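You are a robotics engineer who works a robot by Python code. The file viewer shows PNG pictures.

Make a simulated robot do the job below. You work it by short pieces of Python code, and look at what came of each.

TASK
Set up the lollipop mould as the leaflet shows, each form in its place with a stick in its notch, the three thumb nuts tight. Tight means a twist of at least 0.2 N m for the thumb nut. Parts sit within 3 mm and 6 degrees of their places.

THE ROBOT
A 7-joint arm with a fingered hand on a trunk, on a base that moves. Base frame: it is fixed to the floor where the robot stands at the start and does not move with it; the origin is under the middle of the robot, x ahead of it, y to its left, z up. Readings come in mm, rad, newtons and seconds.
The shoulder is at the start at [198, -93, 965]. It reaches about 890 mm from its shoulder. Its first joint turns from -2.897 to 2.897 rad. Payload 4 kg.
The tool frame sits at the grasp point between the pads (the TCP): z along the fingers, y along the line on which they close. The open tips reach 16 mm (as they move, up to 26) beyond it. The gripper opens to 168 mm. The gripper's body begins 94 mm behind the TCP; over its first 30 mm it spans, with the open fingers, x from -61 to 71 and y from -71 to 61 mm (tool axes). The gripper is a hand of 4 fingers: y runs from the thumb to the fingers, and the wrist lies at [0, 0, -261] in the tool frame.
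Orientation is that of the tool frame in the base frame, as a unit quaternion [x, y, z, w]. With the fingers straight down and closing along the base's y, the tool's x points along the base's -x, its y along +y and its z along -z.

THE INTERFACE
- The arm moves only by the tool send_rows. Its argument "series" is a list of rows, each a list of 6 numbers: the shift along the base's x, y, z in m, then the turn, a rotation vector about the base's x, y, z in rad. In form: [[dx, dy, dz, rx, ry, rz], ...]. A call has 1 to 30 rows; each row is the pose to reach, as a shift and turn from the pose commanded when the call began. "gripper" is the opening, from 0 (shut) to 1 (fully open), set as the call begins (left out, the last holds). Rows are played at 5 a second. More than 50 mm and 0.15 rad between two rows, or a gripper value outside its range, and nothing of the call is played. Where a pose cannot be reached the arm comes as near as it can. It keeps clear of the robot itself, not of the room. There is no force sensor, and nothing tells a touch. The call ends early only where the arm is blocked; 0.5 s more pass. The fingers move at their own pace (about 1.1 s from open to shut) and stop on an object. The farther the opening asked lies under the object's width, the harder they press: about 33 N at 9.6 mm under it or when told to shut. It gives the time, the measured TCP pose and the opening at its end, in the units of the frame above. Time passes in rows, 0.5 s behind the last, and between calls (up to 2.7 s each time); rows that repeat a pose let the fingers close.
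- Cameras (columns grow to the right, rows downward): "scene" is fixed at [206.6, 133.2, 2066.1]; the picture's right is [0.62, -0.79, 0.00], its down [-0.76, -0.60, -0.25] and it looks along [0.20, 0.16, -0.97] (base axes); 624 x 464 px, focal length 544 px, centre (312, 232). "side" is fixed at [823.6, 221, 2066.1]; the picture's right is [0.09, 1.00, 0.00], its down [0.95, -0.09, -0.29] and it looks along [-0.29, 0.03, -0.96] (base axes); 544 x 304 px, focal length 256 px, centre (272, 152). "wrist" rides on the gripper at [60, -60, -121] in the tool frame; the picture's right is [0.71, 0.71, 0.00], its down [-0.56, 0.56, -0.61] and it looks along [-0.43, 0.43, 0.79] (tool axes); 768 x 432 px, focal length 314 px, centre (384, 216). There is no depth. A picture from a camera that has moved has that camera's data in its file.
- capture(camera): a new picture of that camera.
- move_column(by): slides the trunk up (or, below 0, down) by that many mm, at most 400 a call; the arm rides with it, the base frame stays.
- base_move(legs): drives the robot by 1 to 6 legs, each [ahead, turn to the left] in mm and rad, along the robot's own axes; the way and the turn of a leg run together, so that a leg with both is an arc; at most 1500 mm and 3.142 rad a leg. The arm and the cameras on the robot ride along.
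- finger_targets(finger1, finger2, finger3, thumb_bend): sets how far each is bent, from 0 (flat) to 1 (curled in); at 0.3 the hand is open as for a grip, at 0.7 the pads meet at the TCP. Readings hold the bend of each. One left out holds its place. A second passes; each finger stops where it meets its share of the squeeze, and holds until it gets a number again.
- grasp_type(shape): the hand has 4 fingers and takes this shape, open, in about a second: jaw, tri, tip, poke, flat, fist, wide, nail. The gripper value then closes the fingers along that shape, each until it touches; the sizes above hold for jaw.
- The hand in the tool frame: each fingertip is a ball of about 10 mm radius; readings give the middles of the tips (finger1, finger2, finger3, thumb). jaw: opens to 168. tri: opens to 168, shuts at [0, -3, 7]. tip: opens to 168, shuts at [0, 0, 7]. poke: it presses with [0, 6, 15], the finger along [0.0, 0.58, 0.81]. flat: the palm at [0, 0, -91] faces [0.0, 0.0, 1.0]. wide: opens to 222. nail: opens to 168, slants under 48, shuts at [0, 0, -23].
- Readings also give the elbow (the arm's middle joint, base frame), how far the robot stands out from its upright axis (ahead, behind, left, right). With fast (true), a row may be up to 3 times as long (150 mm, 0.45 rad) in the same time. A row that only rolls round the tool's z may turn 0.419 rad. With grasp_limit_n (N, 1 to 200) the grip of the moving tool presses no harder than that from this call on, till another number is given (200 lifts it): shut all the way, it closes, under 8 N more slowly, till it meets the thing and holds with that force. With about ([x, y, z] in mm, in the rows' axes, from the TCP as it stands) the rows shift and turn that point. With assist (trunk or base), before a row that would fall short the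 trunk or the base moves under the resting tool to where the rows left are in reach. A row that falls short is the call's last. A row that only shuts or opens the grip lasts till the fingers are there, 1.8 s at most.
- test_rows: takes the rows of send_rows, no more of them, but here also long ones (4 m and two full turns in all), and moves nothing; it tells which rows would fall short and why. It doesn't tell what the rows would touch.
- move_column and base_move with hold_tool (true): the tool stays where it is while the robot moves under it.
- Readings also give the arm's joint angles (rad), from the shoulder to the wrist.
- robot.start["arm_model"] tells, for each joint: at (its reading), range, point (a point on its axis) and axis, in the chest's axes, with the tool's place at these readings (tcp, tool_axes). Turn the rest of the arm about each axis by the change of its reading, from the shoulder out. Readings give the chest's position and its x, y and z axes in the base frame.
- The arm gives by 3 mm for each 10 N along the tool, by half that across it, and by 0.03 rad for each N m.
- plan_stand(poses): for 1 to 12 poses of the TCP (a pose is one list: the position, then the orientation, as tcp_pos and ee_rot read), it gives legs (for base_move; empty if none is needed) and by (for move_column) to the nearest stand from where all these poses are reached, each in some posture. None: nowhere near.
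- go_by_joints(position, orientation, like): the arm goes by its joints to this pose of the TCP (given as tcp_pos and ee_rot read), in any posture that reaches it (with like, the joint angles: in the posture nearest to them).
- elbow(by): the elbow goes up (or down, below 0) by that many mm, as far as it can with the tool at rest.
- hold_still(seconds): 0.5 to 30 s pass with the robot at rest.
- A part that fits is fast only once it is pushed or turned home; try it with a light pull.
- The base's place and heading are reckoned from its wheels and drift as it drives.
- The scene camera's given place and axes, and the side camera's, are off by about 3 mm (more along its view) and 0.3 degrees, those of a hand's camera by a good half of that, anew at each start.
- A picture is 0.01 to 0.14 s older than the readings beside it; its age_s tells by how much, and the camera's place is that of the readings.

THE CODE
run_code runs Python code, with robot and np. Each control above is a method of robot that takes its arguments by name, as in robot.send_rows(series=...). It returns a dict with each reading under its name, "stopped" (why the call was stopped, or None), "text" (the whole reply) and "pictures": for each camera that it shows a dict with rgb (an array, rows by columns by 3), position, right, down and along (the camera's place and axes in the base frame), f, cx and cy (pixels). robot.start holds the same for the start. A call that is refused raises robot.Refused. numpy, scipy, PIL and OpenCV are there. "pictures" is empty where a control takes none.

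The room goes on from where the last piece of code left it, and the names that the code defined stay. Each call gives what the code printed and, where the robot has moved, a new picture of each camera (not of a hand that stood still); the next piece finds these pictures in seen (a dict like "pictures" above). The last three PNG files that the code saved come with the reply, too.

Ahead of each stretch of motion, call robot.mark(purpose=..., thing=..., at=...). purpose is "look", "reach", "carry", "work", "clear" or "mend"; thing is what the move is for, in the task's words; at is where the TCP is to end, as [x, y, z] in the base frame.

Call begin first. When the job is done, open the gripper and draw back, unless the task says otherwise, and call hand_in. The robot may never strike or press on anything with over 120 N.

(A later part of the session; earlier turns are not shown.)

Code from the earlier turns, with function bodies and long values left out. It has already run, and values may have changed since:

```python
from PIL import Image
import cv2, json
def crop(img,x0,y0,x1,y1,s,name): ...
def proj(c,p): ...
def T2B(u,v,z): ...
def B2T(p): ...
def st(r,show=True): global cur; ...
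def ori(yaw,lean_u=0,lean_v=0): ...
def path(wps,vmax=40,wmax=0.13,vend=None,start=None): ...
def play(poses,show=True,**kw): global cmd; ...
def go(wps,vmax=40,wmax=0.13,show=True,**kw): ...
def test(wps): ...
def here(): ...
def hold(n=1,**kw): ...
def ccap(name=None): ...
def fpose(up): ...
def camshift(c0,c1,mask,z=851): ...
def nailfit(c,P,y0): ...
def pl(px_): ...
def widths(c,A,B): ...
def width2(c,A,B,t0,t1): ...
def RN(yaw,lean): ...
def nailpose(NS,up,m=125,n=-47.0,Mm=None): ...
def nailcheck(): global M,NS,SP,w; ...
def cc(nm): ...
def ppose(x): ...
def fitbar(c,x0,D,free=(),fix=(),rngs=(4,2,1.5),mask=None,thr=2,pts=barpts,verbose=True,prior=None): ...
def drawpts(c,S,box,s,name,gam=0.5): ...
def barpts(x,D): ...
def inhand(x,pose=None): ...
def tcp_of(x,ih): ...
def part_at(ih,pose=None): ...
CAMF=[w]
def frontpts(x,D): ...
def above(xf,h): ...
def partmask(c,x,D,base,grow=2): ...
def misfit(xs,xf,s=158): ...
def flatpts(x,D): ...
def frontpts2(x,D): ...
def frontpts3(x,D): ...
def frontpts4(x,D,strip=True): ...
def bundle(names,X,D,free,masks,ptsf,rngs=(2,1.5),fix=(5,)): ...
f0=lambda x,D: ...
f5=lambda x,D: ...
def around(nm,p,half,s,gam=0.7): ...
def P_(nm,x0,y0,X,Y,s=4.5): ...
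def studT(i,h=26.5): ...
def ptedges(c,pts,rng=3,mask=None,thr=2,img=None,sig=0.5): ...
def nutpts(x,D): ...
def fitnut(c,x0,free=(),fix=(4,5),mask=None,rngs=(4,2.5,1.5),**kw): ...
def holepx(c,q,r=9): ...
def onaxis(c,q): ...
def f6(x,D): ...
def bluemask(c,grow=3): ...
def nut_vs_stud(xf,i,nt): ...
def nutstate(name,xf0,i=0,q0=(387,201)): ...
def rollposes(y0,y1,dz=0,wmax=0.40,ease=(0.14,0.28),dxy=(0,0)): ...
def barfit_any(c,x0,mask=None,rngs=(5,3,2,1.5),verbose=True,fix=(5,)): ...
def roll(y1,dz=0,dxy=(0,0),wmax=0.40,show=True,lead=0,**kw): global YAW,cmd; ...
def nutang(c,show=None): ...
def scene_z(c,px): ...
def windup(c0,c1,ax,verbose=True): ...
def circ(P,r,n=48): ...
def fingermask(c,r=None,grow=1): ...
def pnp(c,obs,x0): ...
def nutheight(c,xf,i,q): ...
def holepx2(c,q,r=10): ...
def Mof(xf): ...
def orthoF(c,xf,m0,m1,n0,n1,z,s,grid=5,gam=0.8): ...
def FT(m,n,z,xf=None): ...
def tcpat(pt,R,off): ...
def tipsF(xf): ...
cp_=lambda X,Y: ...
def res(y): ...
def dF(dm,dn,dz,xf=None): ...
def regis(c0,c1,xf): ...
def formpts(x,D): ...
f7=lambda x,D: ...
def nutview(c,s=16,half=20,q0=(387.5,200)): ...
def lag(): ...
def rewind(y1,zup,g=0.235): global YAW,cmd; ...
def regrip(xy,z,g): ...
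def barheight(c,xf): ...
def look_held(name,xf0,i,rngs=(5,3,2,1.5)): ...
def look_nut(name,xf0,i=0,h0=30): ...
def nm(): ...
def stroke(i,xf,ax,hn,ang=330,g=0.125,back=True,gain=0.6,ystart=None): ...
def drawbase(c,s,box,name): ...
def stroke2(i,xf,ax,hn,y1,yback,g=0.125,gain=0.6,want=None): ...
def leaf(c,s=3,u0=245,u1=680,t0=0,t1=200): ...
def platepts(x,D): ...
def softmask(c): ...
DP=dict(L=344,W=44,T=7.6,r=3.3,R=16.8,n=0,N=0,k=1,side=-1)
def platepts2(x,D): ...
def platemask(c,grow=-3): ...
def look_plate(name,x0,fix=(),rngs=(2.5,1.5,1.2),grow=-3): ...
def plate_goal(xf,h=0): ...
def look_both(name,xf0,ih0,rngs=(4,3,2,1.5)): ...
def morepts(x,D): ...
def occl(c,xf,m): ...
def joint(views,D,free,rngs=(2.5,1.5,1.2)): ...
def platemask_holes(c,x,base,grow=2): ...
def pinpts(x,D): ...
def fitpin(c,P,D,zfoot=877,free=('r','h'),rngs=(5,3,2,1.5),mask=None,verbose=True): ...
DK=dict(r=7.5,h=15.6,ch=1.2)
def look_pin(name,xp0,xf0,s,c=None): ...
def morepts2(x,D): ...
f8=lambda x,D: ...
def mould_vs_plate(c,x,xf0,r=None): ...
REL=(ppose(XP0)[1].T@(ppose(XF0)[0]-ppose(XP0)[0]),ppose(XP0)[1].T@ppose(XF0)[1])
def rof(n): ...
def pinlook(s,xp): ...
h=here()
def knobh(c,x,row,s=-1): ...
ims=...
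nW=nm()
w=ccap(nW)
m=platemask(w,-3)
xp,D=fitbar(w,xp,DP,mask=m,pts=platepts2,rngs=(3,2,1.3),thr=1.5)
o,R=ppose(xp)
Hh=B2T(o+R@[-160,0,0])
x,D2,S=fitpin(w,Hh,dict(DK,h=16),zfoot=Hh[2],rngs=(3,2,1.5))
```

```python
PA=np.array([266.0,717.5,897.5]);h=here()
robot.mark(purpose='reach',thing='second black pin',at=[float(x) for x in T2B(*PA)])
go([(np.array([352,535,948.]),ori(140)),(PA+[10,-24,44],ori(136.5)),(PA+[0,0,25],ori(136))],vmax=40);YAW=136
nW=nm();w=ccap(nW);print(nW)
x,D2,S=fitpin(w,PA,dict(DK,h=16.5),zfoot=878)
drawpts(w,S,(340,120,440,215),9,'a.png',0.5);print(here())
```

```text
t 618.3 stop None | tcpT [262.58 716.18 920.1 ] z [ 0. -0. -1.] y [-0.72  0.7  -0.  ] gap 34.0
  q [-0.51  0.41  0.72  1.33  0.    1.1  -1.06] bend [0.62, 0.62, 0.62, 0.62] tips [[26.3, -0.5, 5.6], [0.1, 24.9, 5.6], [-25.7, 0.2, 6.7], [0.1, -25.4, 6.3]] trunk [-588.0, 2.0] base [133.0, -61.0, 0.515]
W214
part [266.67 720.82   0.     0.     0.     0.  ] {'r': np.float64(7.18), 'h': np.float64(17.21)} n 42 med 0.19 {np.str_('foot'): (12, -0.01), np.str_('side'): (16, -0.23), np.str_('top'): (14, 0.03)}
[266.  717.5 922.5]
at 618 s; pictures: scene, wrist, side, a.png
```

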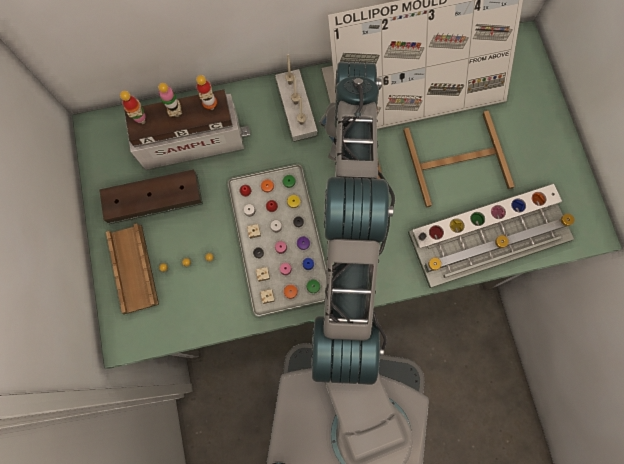

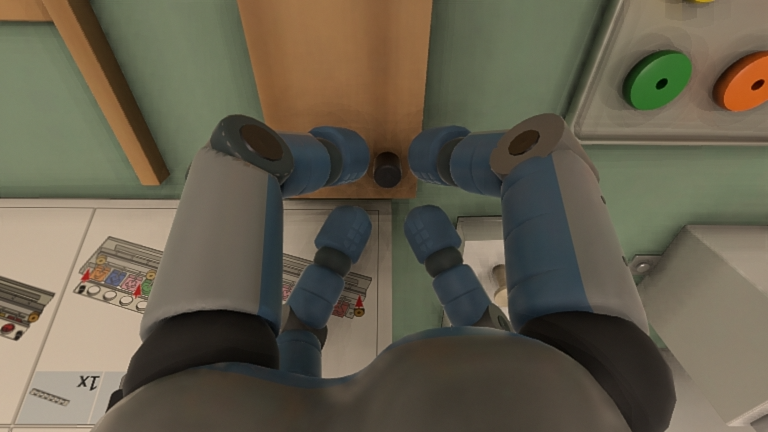

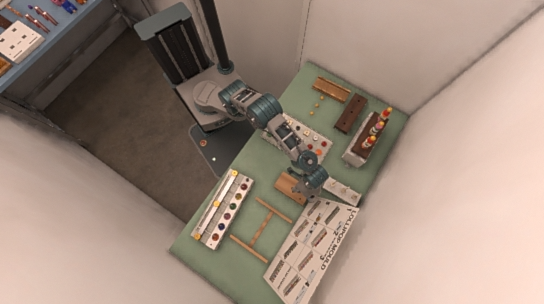

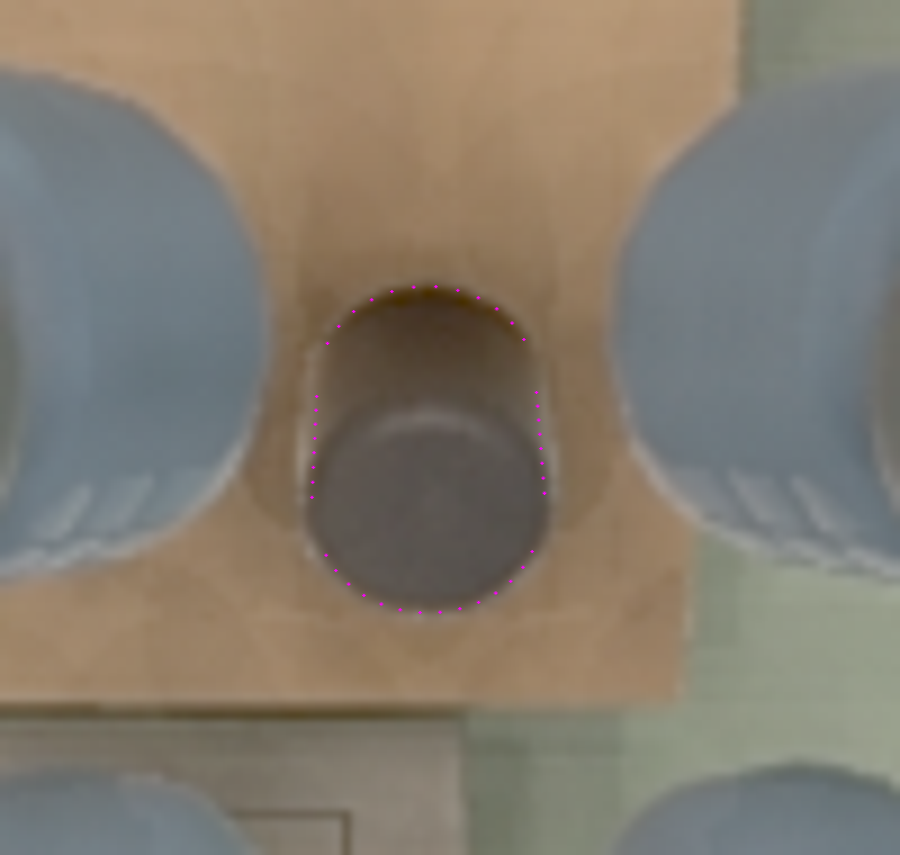

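```python
go([(np.array([265.8,720.0,912.]),ori(136)),(np.array([265.8,720.0,897.6]),ori(136))],vmax=18)
nW=nm();w=ccap(nW);print(nW)
x,D2,S=fitpin(w,(266.3,720.2),dict(DK,h=16.5),zfoot=877.5,rngs=(4,2,1.5))
drawpts(w,S,(340,145,440,240),9,'a.png',0.5);print(here())
```

```text
t 619.5 stop None | tcpT [264.3  719.43 896.4 ] z [ 0. -0. -1.] y [-0.72  0.7  -0.  ] gap 34.0
  q [-0.51  0.4   0.76  1.33  0.    1.05 -1.06] bend [0.62, 0.62, 0.62, 0.62] tips [[26.3, -0.5, 5.6], [0.1, 24.9, 5.6], [-25.7, 0.2, 6.7], [0.1, -25.4, 6.3]] trunk [-588.0, 2.0] base [133.1, -61.0, 0.515]
W215
part [266.6  719.28   0.     0.     0.     0.  ] {'r': np.float64(7.16), 'h': np.float64(16.51)} n 42 med 0.18 {np.str_('foot'): (12, 0.01), np.str_('side'): (16, -0.04), np.str_('top'): (14, 0.1)}
[265.8 720.  897.6]
at 619 s; pictures: scene, wrist, side, a.png
```

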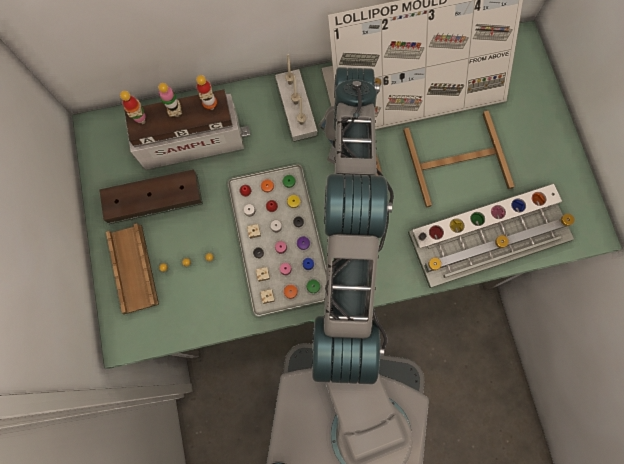

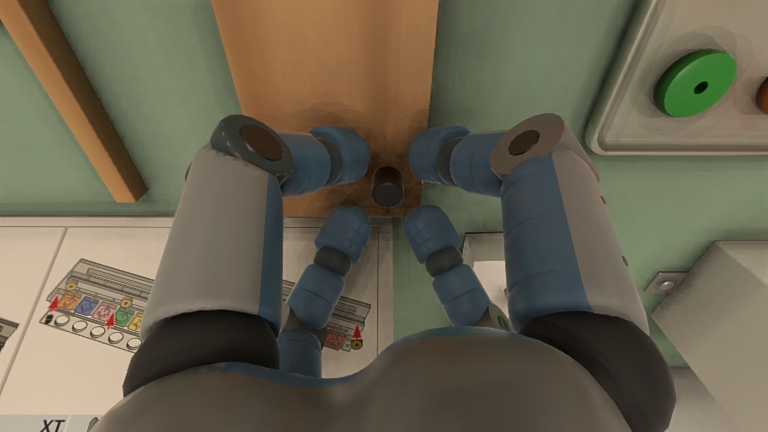

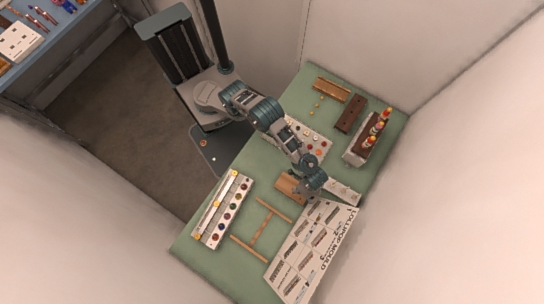

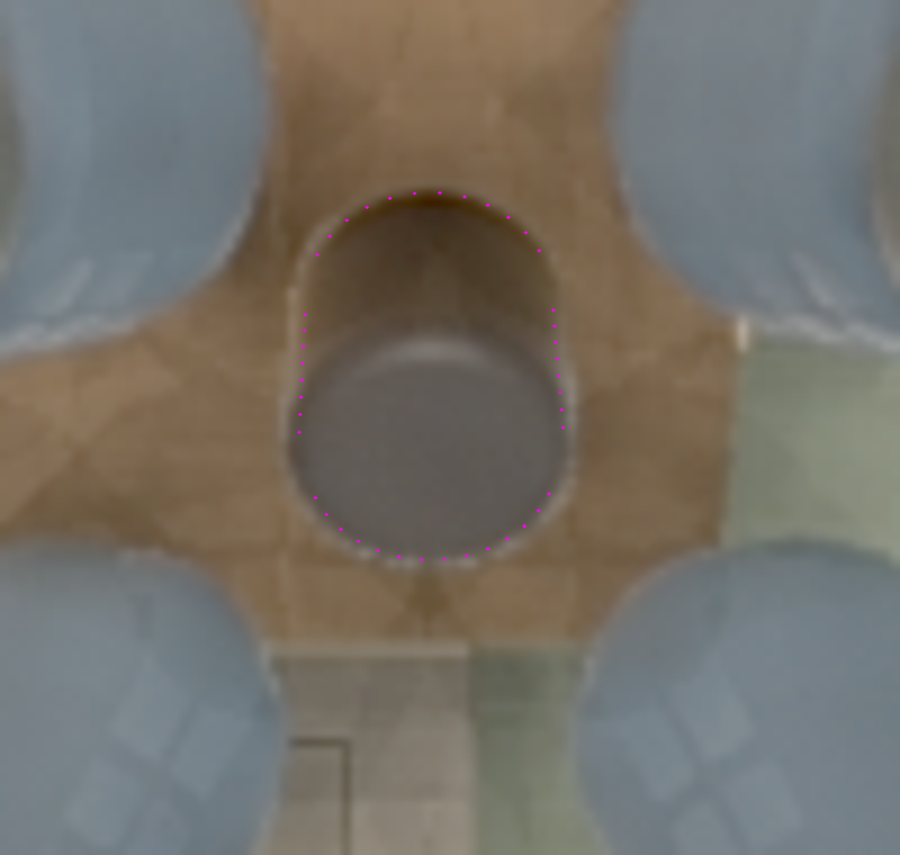

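```python
p=(T2B(*(here()+[0,-0.3,-0.5])),cmd[1]);play([p,p,p],gripper=0.066)
nW=nm();w=ccap(nW);print(nW);drawpts(w,[],(330,130,450,250),6,'b.png',0.5)
rr=np.hypot(*np.array(cur['fingertips'])[:,:2].T).mean();print(rr)
XP1=np.array([540.2,489.0,890.3,6.15,0,0]);o,R=ppose(XP1);HR=B2T(o+R@[160,0,0]);print(HR)
if 11.5<cur['finger_gap']<17 and rr>14.3:
    robot.mark(purpose='carry',thing='second black pin',at=[float(x) for x in T2B(*(HR+[0,0,18]))])
    Rp=ori(141.2);tg=tcpat(HR,Rp,np.array([-.5,-.5,0]))+[0,0,45];h=here()
    up=path([(h+[0,0,27],cmd[1])],vmax=12)
    go([(h+[0,0,30],cmd[1])],vmax=12,show=False)
    go([(h+[40,-28,55],ori(136.5)),(np.array([520,585,962.]),ori(139)),(tg+[-25,12,16],ori(141)),(tg,Rp)],vmax=42);YAW=141.2
    w,xp,xf,d=pinlook(1,XP1)
```

```text
t 621.1 stop None | tcpT [264.31 719.57 896.3 ] z [ 0. -0. -1.] y [-0.72  0.7  -0.  ] gap 13.6
  q [-0.51  0.4   0.76  1.33  0.    1.05 -1.06] bend [0.68, 0.68, 0.68, 0.67] tips [[15.1, -0.1, 5.4], [-0.8, 15.0, 6.0], [-13.7, 0.5, 6.6], [-0.6, -14.2, 5.7]] trunk [-588.0, 2.0] base [133.0, -61.0, 0.515]
W216
14.510860190394698
[699.28 506.14 890.3 ]
t 625.8 stop None | tcpT [696.21 504.31 933.4 ] z [-0.  0. -1.] y [-0.78  0.63  0.  ] gap 13.7
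  q [ 0.23  0.42  0.91  0.93 -0.01  1.3  -1.9 ] bend [0.68, 0.68, 0.68, 0.67] tips [[15.1, -0.1, 5.4], [-0.8, 15.0, 6.0], [-13.7, 0.5, 6.6], [-0.6, -14.2, 5.7]] trunk [-588.0, 2.0] base [133.0, -61.0, 0.515]
W217
part [548.24 420.58 881.7    6.26   0.72  -0.64] {} n 87 med 0.06 {np.str_('barfar'): (29, -0.01), np.str_('baseside'): (16, 0.03), np.str_('rim'): (18, 0.02), np.str_('studtop'): (24, -0.02)}
-160 [-0.28  0.34  0.29]
0 [-0.29  0.75 -1.06]
160 [-0.3   1.16 -2.41]
plate [540.53 487.84 890.18   6.4    0.24  -0.3 ] hand axis off hole, z18 over plate [-0.09  0.35 26.46]
knob far edge row 210.52 cmd [698.6 506.1 935.3]
at 626 s; pictures: scene, wrist, side, b.png, a.png
```

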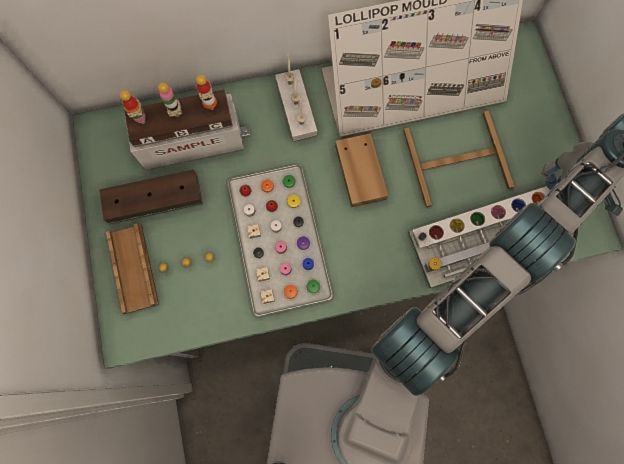

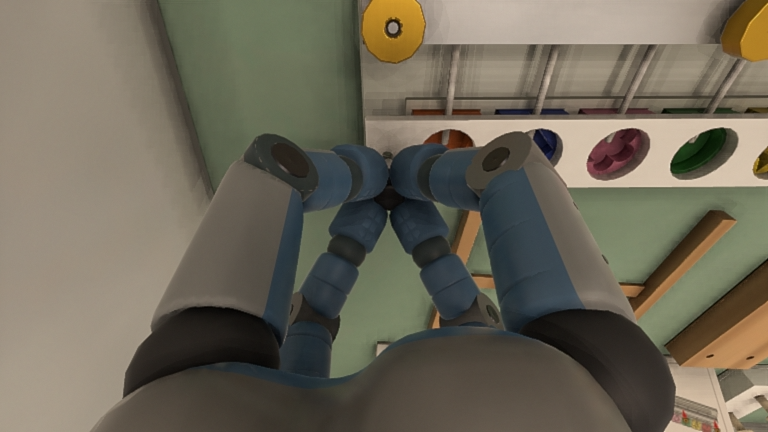

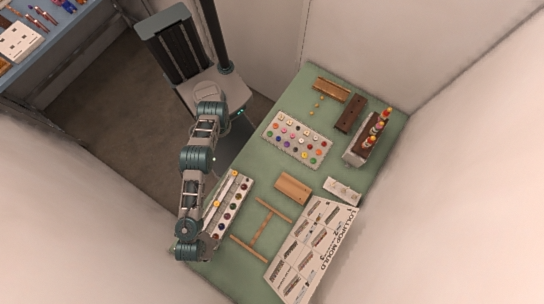

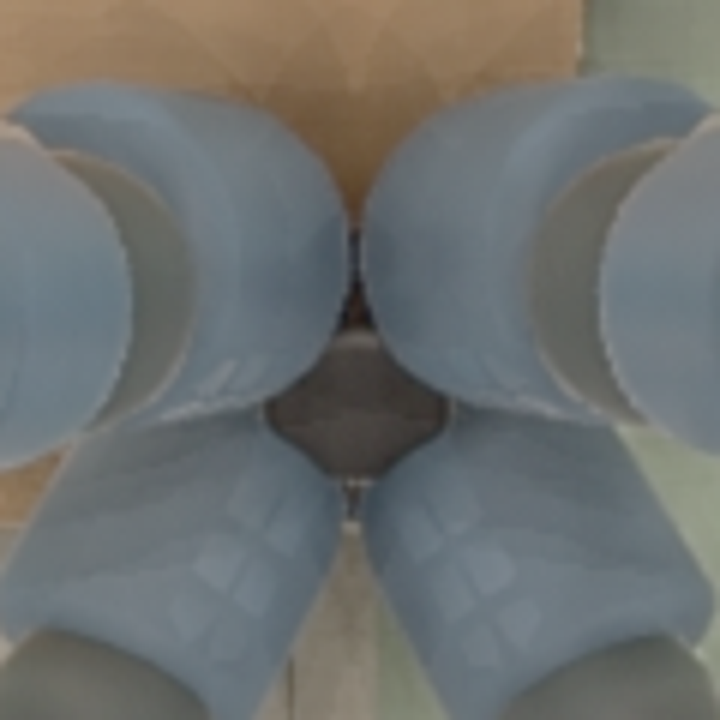

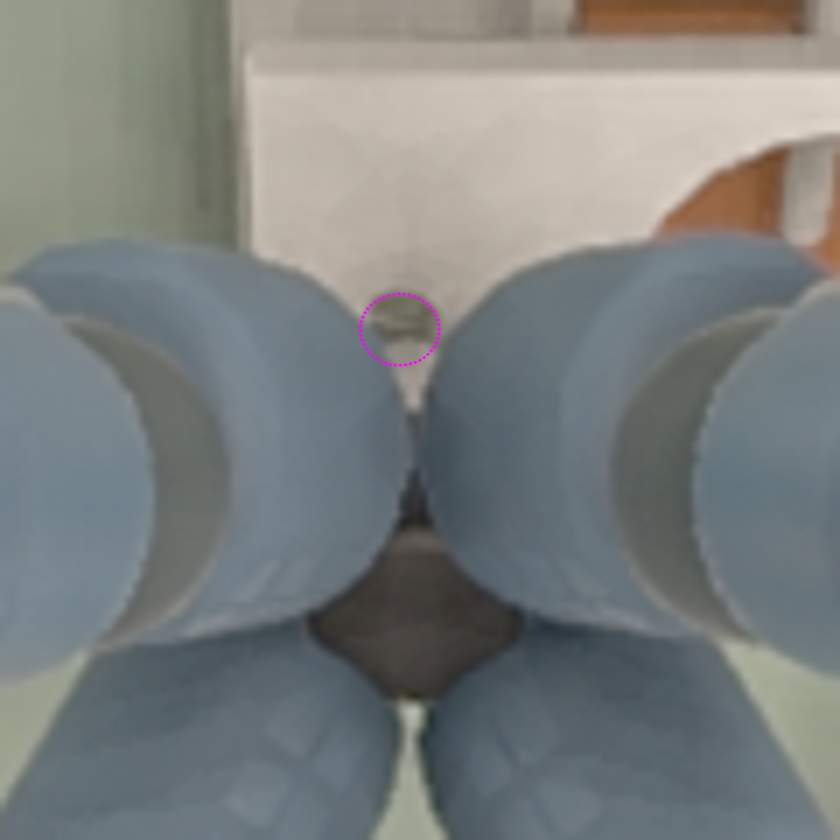

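```python
go([(here()+dF(0.7,-0.5,-6.0),cmd[1])],vmax=10)
w,xp,xf,d=pinlook(1,xp)
```

```text
t 626.7 stop None | tcpT [698.91 505.12 928.  ] z [-0.  0. -1.] y [-0.78  0.62  0.  ] gap 13.3
  q [ 0.23  0.42  0.92  0.93 -0.01  1.29 -1.91] bend [0.68, 0.68, 0.68, 0.67] tips [[15.1, -0.1, 5.4], [-0.8, 15.0, 6.0], [-13.7, 0.5, 6.6], [-0.6, -14.2, 5.7]] trunk [-588.0, 2.0] base [133.0, -61.0, 0.515]
W218
part [546.91 421.17 881.01   5.71   0.66  -0.74] {} n 86 med 0.11 {np.str_('barfar'): (29, 0.02), np.str_('baseside'): (16, 0.07), np.str_('rim'): (17, 0.03), np.str_('studtop'): (24, -0.09)}
-160 [-0.43  0.24  0.35]
0 [-0.43  0.75 -1.08]
160 [-0.44  1.25 -2.52]
plate [539.71 488.47 889.34   5.89   0.15  -0.13] hand axis off hole, z18 over plate [ 1.3   0.67 21.55]
knob far edge row 210.34 cmd [699.3 505.6 929.3]
at 627 s; pictures: scene, wrist, side, a.png
```

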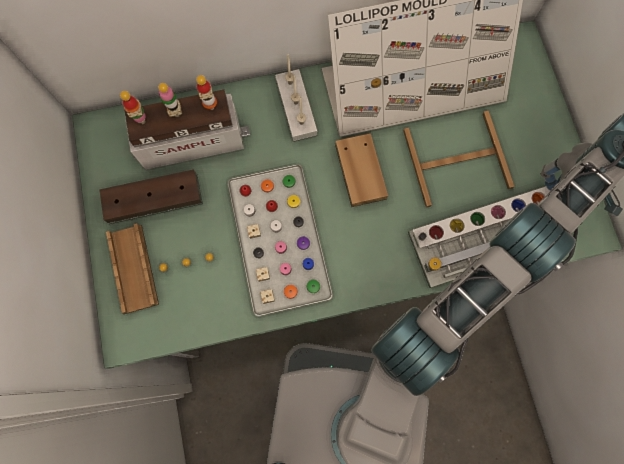

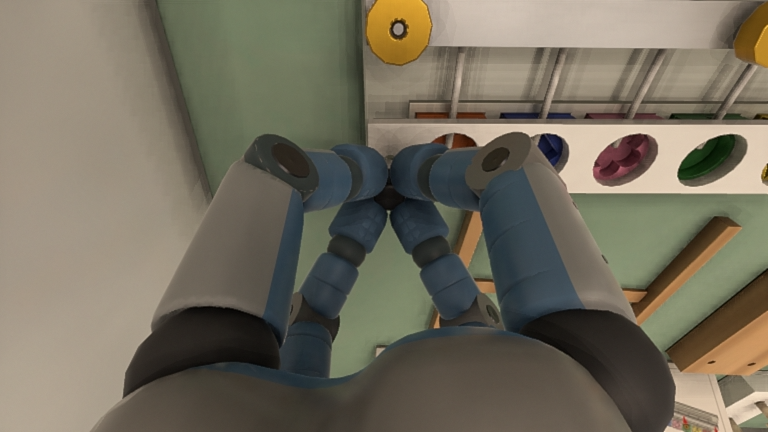

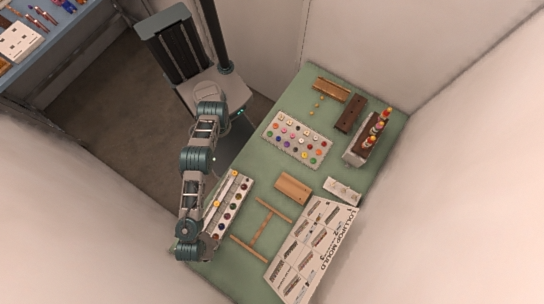

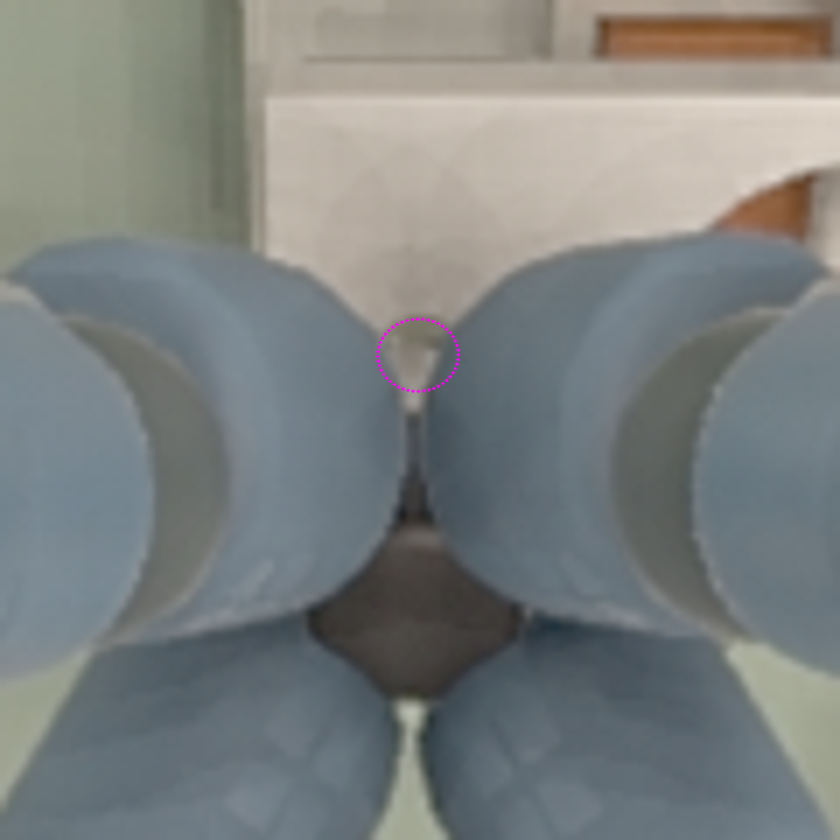

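```python
robot.mark(purpose='work',thing='second black pin',at=[float(x) for x in cmd[0]-[0,0,22]])
h=here()
play([(T2B(*(h+dF(-0.6,-0.7,-0.8))),cmd[1]),(T2B(*(h+dF(-0.6,-0.7,-2.0))),cmd[1]),(T2B(*(h+dF(-0.6,-0.7,-4.0))),cmd[1])])
w,xp,xf,d=pinlook(1,xp)
```

```text
t 627.8 stop None | tcpT [697.35 504.35 923.8 ] z [-0.  0. -1.] y [-0.78  0.62  0.  ] gap 13.1
  q [ 0.23  0.42  0.92  0.94 -0.    1.28 -1.91] bend [0.68, 0.68, 0.68, 0.67] tips [[15.1, -0.1, 5.4], [-0.8, 15.0, 6.0], [-13.7, 0.5, 6.6], [-0.3, -14.2, 5.8]] trunk [-588.0, 2.0] base [133.0, -61.0, 0.515]
W219
part [546.4  421.96 877.99   5.71   0.87   0.03] {} n 99 med 0.11 {np.str_('barfar'): (29, -0.07), np.str_('barnear'): (12, -0.07), np.str_('baseside'): (16, 0.07), np.str_('rim'): (18, -0.02), np.str_('studtop'): (24, 0.01)}
-160 [-0.27 -0.36  2.7 ]
0 [-0.28  0.03  0.97]
160 [-0.29  0.43 -0.76]
plate [539.37 488.56 889.29   5.85   0.25  -0.31] hand axis off hole, z18 over plate [ 1.06 -0.1  17.3 ]
knob far edge row 210.08 cmd [698.8 504.9 925.3]
at 628 s; pictures: scene, wrist, side, a.png
```

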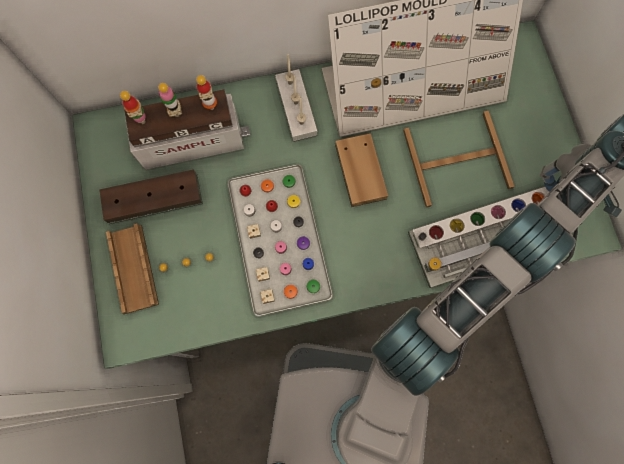

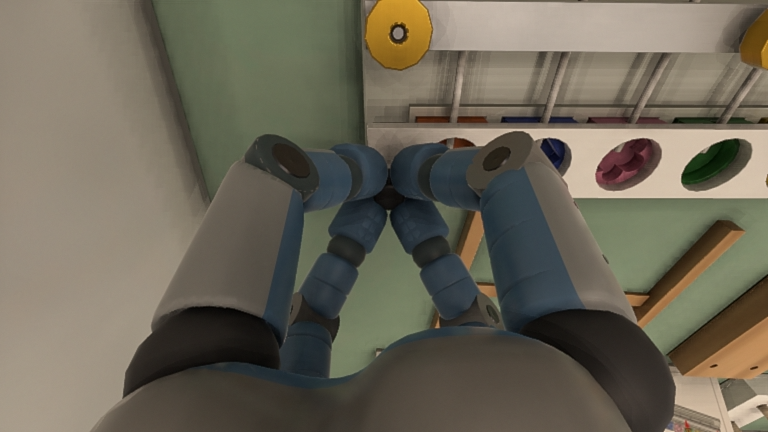

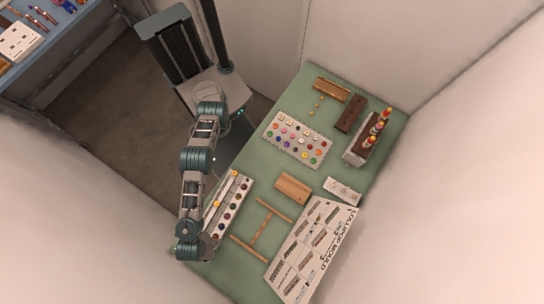

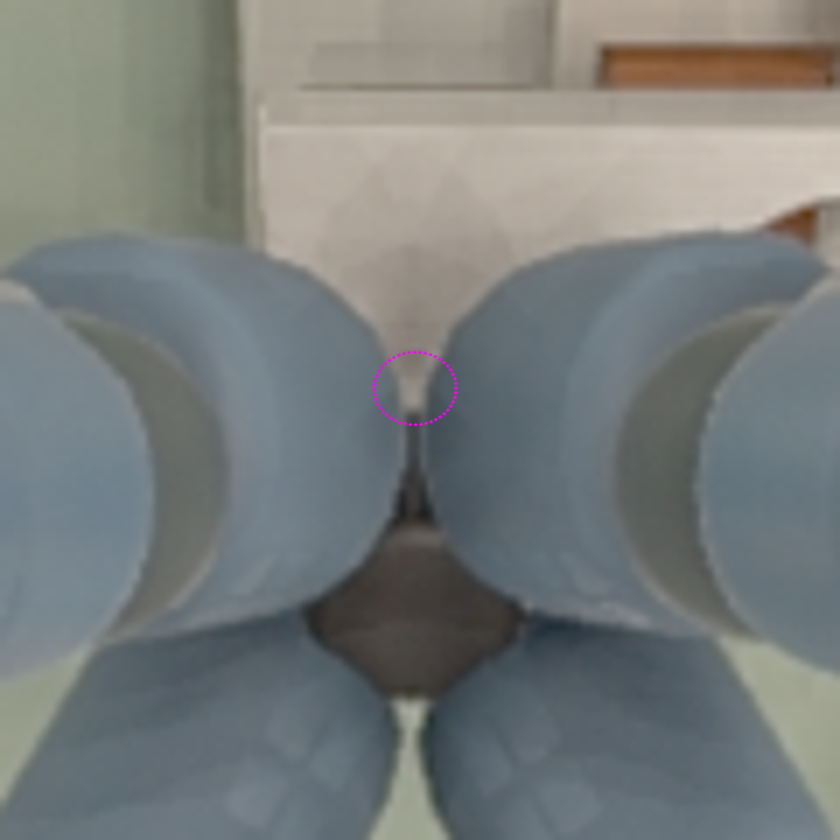

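```python
go([(here()+dF(-0.2,0,-9.5),cmd[1])],vmax=4)
w,xp,xf,d=pinlook(1,xp)
```

```text
t 629.3 stop None | tcpT [697.56 503.62 914.8 ] z [-0.  0. -1.] y [-0.78  0.62  0.  ] gap 13.7
  q [ 0.19  0.48  0.95  0.94 -0.01  1.26 -1.93] bend [0.68, 0.68, 0.68, 0.67] tips [[15.1, -0.1, 5.4], [-0.8, 15.0, 6.0], [-13.7, 0.5, 6.6], [-0.6, -13.8, 5.7]] trunk [-588.0, 2.0] base [133.1, -61.0, 0.515]
W220
part [546.49 422.74 877.09   5.75   0.96   0.56] {} n 113 med 0.1 {np.str_('barfar'): (29, -0.04), np.str_('barnear'): (28, -0.03), np.str_('baseside'): (16, 0.06), np.str_('rim'): (16, -0.08), np.str_('studtop'): (24, 0.06)}
-160 [-0.5  -0.46  3.94]
0 [-0.52 -0.2   1.55]
160 [-0.54  0.07 -0.84]
plate [539.19 489.02 889.58   5.85   0.11  -0.16] hand axis off hole, z18 over plate [ 0.92 -0.52  7.91]
knob far edge row 210.61 cmd [698.6 504.9 915.8]
at 629 s; pictures: scene, wrist, side, a.png
```

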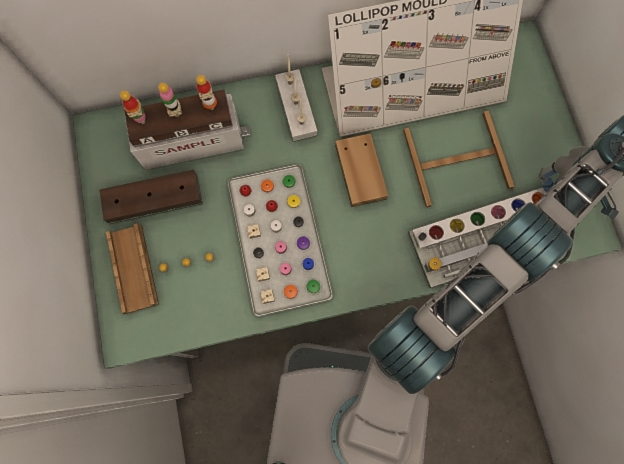

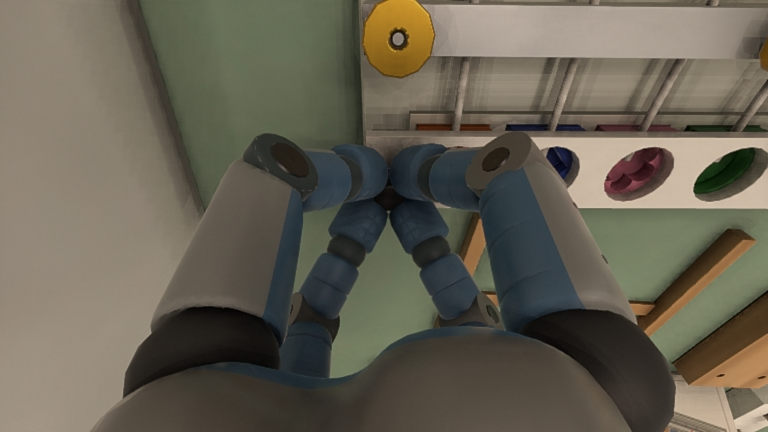

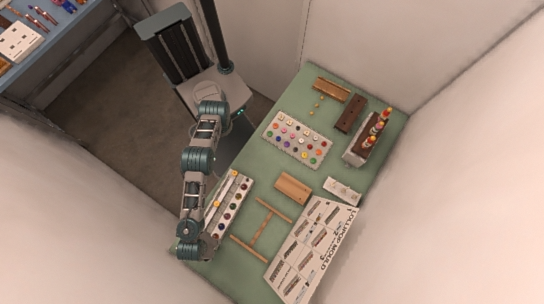

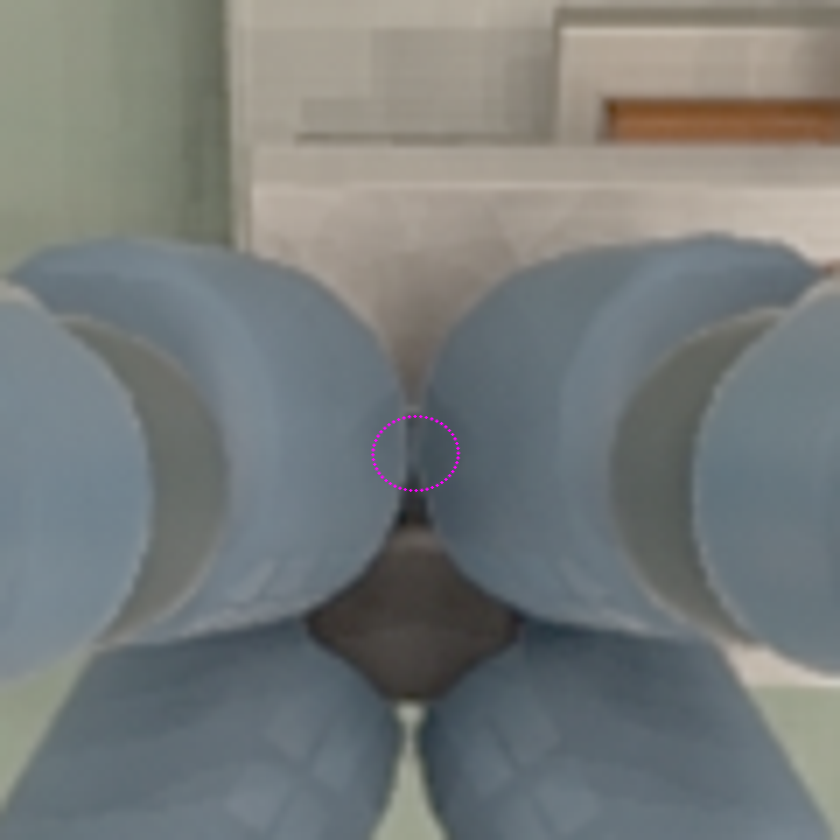

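```python
go([(here()+dF(0,0.2,-16.3),cmd[1])],vmax=4)
w,xp,xf,d=pinlook(1,np.r_[xp[:2],883.5,xp[3:]])
def farrow(c):
    col=c['rgb'][200:218,387:391].astype(float).mean((1,2));g=np.diff(col);j=np.argmax(g);ww=np.clip(g[max(j-1,0):j+2],0,None);return 201+(np.arange(max(j-1,0),j+2)*ww).sum()/ww.sum()
print('knob top over plate',knobh(w,xp,farrow(w),1))
```

```text
t 631.0 stop None | tcpT [697.44 503.77 905.1 ] z [ 0.01  0.01 -1.  ] y [-0.78  0.63 -0.  ] gap 13.8
  q [ 0.19  0.48  0.96  0.95 -0.    1.23 -1.93] bend [0.68, 0.68, 0.68, 0.67] tips [[15.1, 0.5, 4.4], [-0.9, 15.0, 5.5], [-13.7, 0.5, 6.6], [-0.6, -13.8, 5.7]] trunk [-588.0, 2.0] base [133.0, -61.0, 0.515]
W221
part [546.38 422.44 871.01   5.8    0.46   0.41] {} n 116 med 0.15 {np.str_('barfar'): (29, -0.09), np.str_('barnear'): (28, -0.04), np.str_('baseside'): (16, 0.29), np.str_('rim'): (19, -0.15), np.str_('studtop'): (24, 0.06)}
-160 [-0.01 -0.54  3.57]
0 [-0.02 -0.45  1.85]
160 [-0.02 -0.36  0.13]
plate [539.63 488.57 883.63   5.83  -0.15  -0.46] hand axis off hole, z18 over plate [ 0.52  0.27 -1.71]
knob far edge row 210.87 cmd [698.6 505.1 899.5]
knob top over plate 13.939607112034848
at 631 s; pictures: scene, wrist, side, a.png
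```

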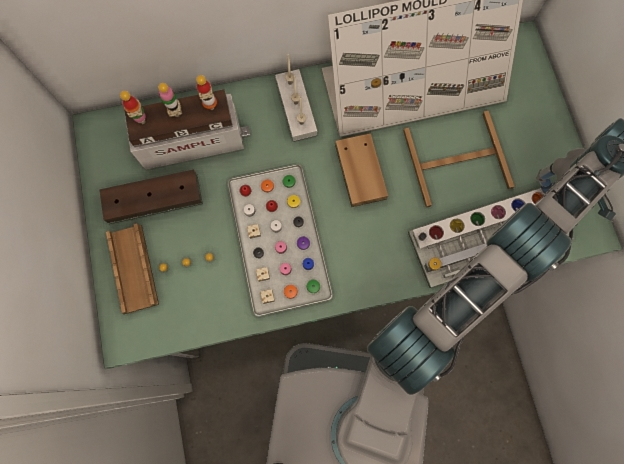

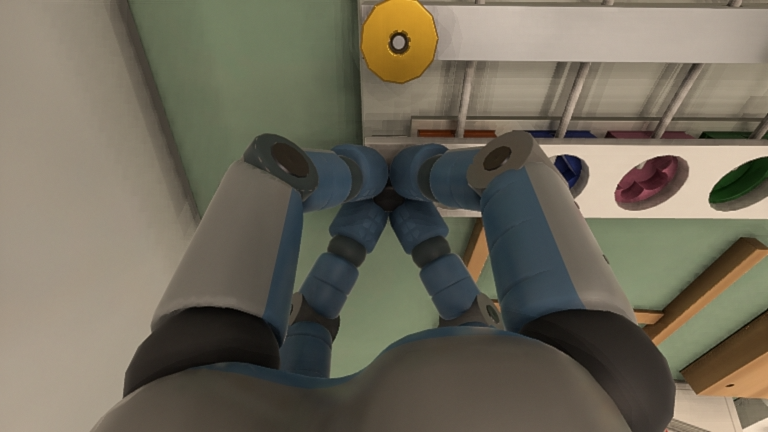

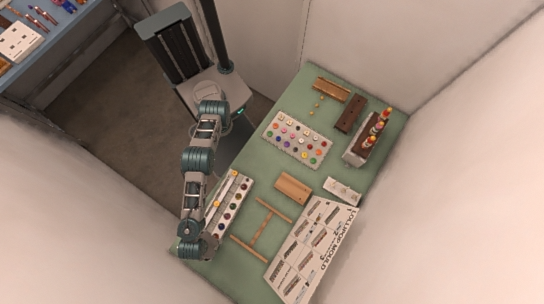

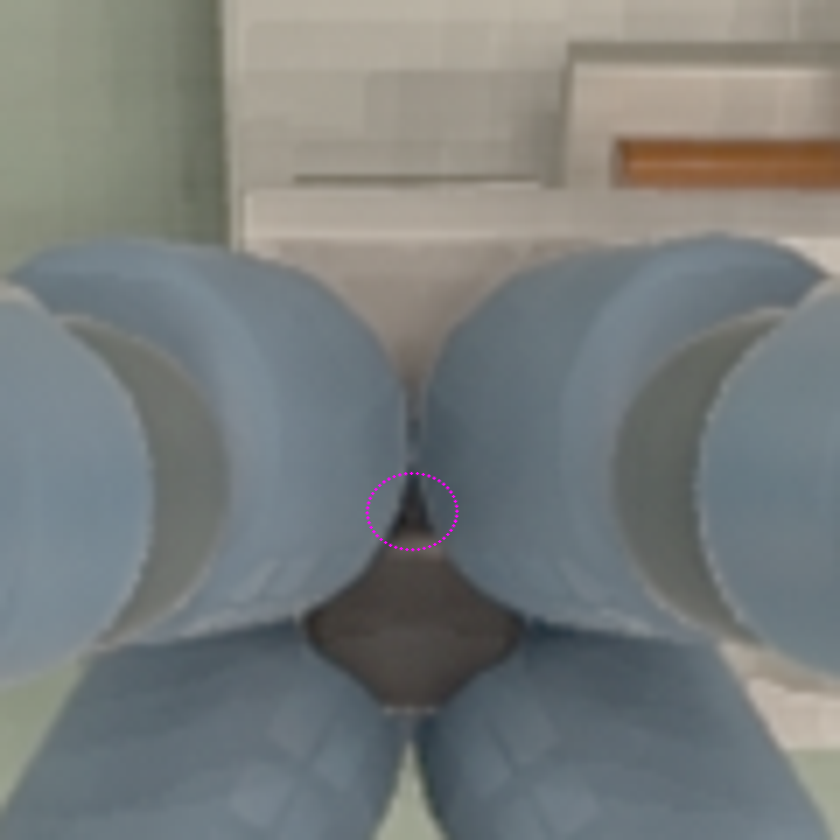

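```python
h=here()
go([(np.r_[h[:2],910.5],cmd[1])],vmax=5)
w,xp,xf,d=pinlook(1,np.r_[xp[:2],889.8,xp[3:]])
print('knob top over plate',knobh(w,xp,farrow(w),1))
```

```text
t 632.3 stop None | tcpT [697.3  503.78 908.6 ] z [ 0.  0. -1.] y [-0.78  0.62 -0.  ] gap 13.7
  q [ 0.19  0.47  0.95  0.95 -0.    1.24 -1.93] bend [0.68, 0.68, 0.68, 0.67] tips [[15.1, 0.5, 4.4], [-0.6, 14.4, 6.6], [-13.7, 0.5, 6.6], [-0.6, -13.8, 5.7]] trunk [-588.0, 2.0] base [133.1, -61.0, 0.515]
W222
part [546.71 422.68 877.24   5.76   1.03   0.69] {} n 113 med 0.12 {np.str_('barfar'): (29, -0.04), np.str_('barnear'): (28, -0.03), np.str_('baseside'): (16, 0.1), np.str_('rim'): (16, -0.04), np.str_('studtop'): (24, 0.04)}
-160 [-0.47 -0.59  4.09]
0 [-0.5  -0.24  1.48]
160 [-0.52  0.1  -1.12]
plate [539.42 488.89 889.81   5.9    0.1   -0.05] hand axis off hole, z18 over plate [ 0.7  -0.27  2.41]
knob far edge row 210.43 cmd [698.6 505.1 910.5]
knob top over plate 17.291686961950532
at 632 s; pictures: scene, wrist, side, a.png
```

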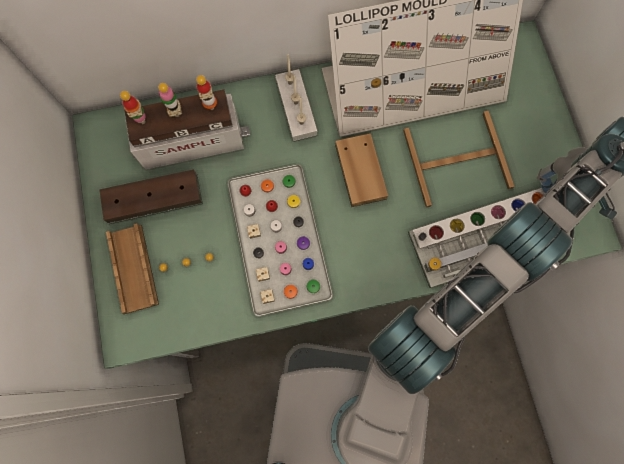

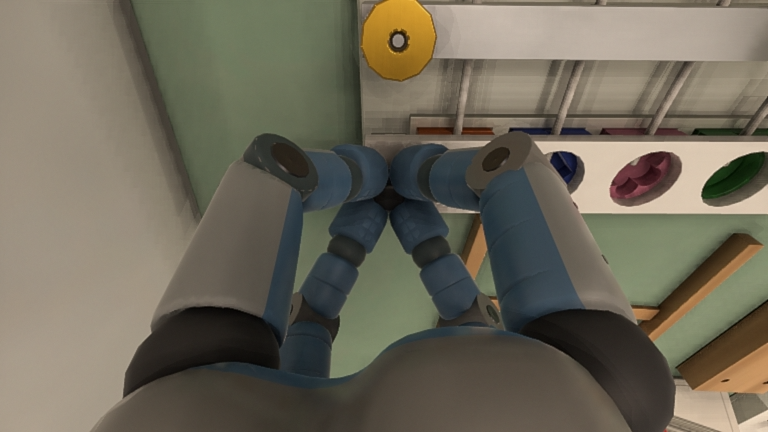

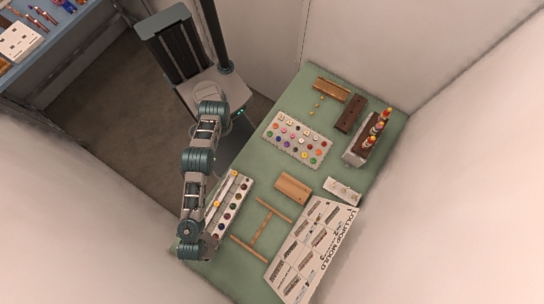

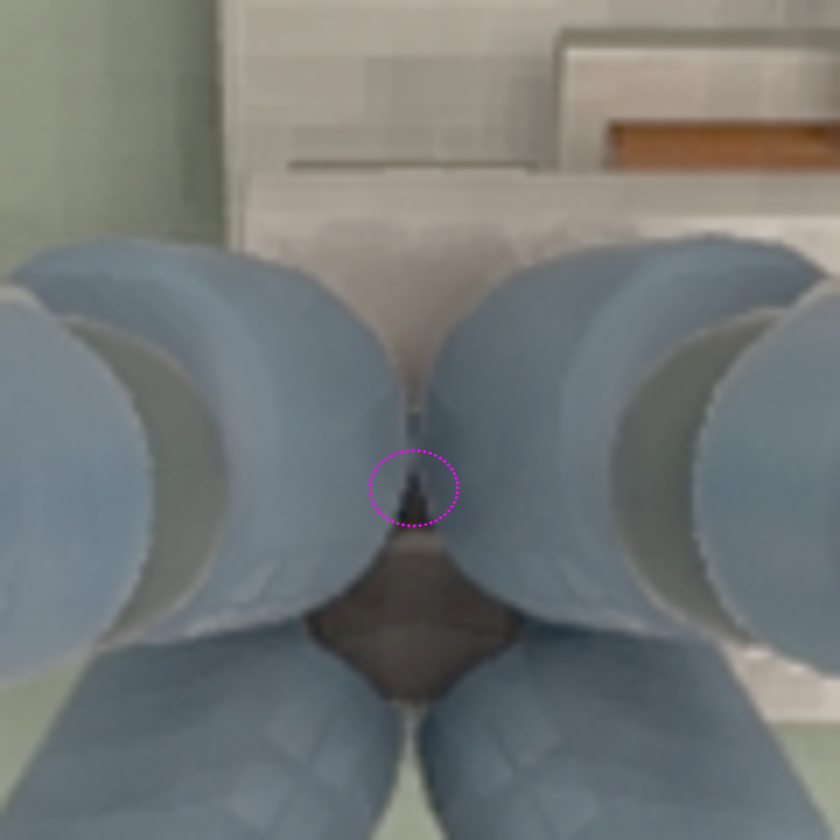

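```python
h=here()
go([(np.r_[h[:2],906.0],cmd[1])],vmax=4,show=False)
robot.mark(purpose='clear',thing='second black pin',at=[float(x) for x in cmd[0]+[0,0,27]])
hold(1,gripper=0.2,show=False)
go([(here()+[0,0,27],cmd[1])],vmax=22)
nW=nm();w=ccap(nW);print(nW);CAMF[0]=w;m=platemask(w,-3)
xp,D=fitbar(w,np.r_[xp[:2],890.0,xp[3:]],DP,fix=(2,4,5),mask=m,pts=platepts2,rngs=(6,4),thr=3,verbose=False)
xp,D=fitbar(w,xp,DP,mask=m,pts=platepts2,rngs=(3,2,1.3),thr=1.5);o,R=ppose(xp)
xf=mould_vs_plate(w,xp,part_at(REL,(o,R)))
Hh=B2T(o+R@[160,0,0]);print(Hh)
x,D2,S=fitpin(w,Hh,dict(DK,h=16),zfoot=Hh[2],rngs=(3,2,1.5))
drawpts(w,S,(340,120,440,215),9,'a.png',0.5);
```

```text
t 635.6 stop None | tcpT [698.08 504.56 931.9 ] z [ 0.  0. -1.] y [-0.78  0.62 -0.  ] gap 32.4
  q [ 0.21  0.45  0.92  0.92 -0.    1.3  -1.92] bend [0.62, 0.62, 0.62, 0.62] tips [[26.3, 0.1, 7.4], [-0.1, 26.9, 6.2], [-26.6, 0.0, 6.9], [0.3, -25.8, 6.7]] trunk [-588.0, 2.0] base [133.0, -61.0, 0.515]
W223
part [540.54 488.53 889.91   5.85   0.18  -0.61] {} n 245 med 0.12 {np.str_('big'): (75, -0.04), np.str_('bot'): (53, -0.03), np.str_('end'): (4, 0.06), np.str_('far'): (50, -0.0), np.str_('near'): (63, -0.01)}
part [547.44 421.54 881.16   5.75   0.61  -0.55] {} n 88 med 0.13 {np.str_('barfar'): (29, 0.03), np.str_('baseside'): (16, 0.02), np.str_('rim'): (19, -0.02), np.str_('studtop'): (24, -0.05)}
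-160 [-0.12  0.06  0.3 ]
0 [-0.12  0.35 -0.9 ]
160 [-0.13  0.64 -2.1 ]
[699.7  504.83 890.41]
part [699.78 504.21   0.     0.     0.     0.  ] {'r': np.float64(7.32), 'h': np.float64(16.45)} n 42 med 0.15 {np.str_('foot'): (12, 0.02), np.str_('side'): (16, -0.32), np.str_('top'): (14, -0.01)}
at 636 s; pictures: scene, wrist, side, a.png
```

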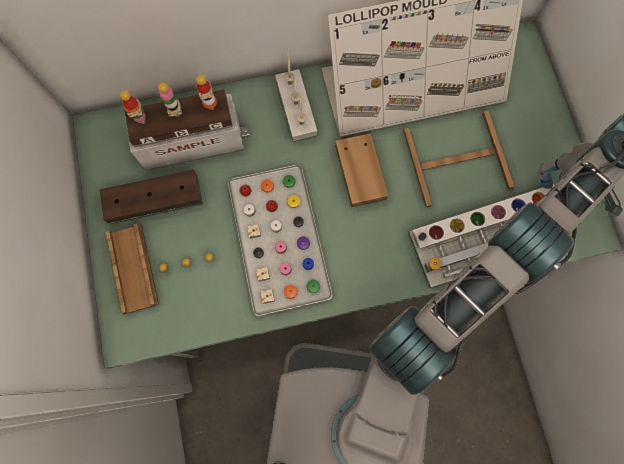

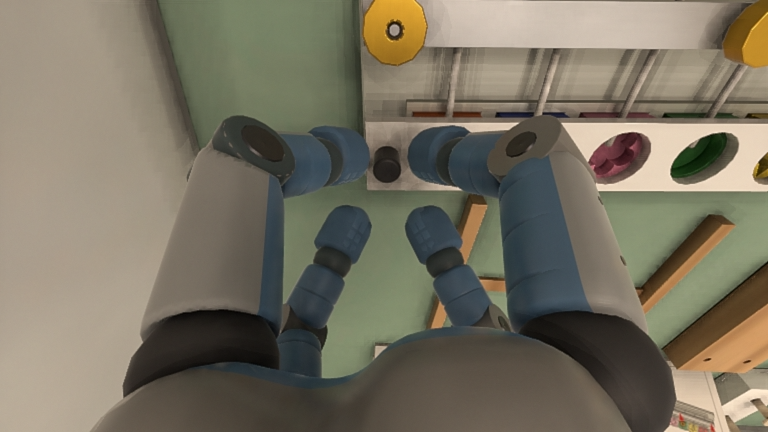

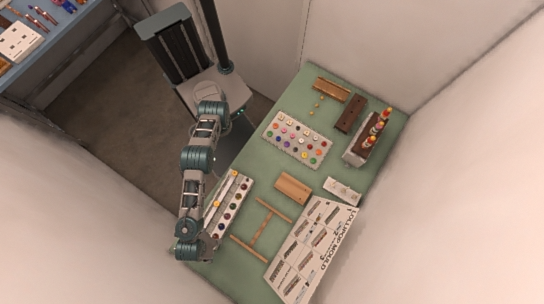

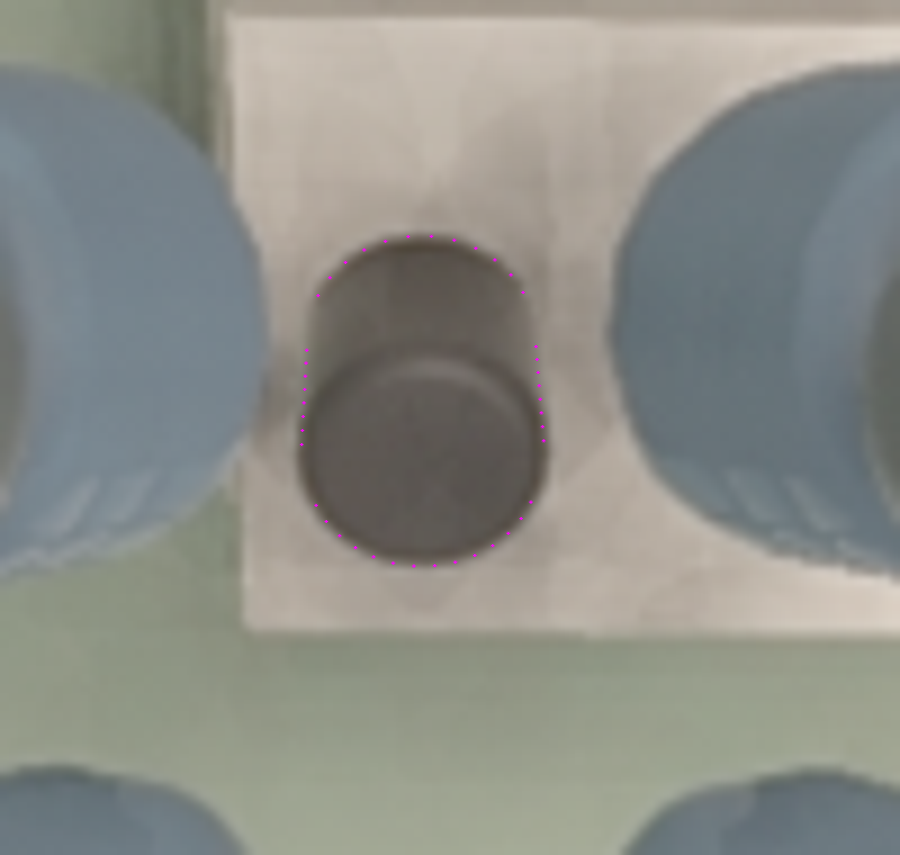

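```python
END=np.array([490,385,1060.]);h=here()
wps=[(h+[-12,-6,45],ori(141.2)),(END,ori(141))]
r=test(wps)
if 'every row' in r['text']:
    robot.mark(purpose='clear',thing='lollipop mould',at=[float(x) for x in T2B(*END)])
    go(wps,vmax=40,gripper=1.0,grasp_limit_n=200)
    nW=nm();w=ccap(nW);print(nW)
    crop((255*(w['rgb']/255.)**0.75).astype(np.uint8),80,40,620,260,3,'a.png')
```

```text
every row is in reach
fingertips at the last pose, as now bent (base frame): [[596.0, -22.0, 1052.0], [616.0, 10.0, 1052.0], [647.0, -12.0, 1052.0], [626.0, -42.0, 1052.0]]
t 638.2 stop None | tcpT [ 489.63  384.92 1060.  ] z [-0.  0. -1.] y [-0.78  0.63  0.  ] gap 168.1
  q [-0.16  0.96 -0.03  1.88 -0.01  1.28 -2.05] bend [0.3, 0.3, 0.3, 0.3] tips [[93.9, -0.7, 6.9], [0.4, 94.4, 7.5], [-92.7, 0.2, 6.9], [0.0, -93.0, 7.1]] trunk [-588.0, 2.0] base [133.0, -61.0, 0.515]
W224
at 638 s; pictures: scene, wrist, side, a.png
```

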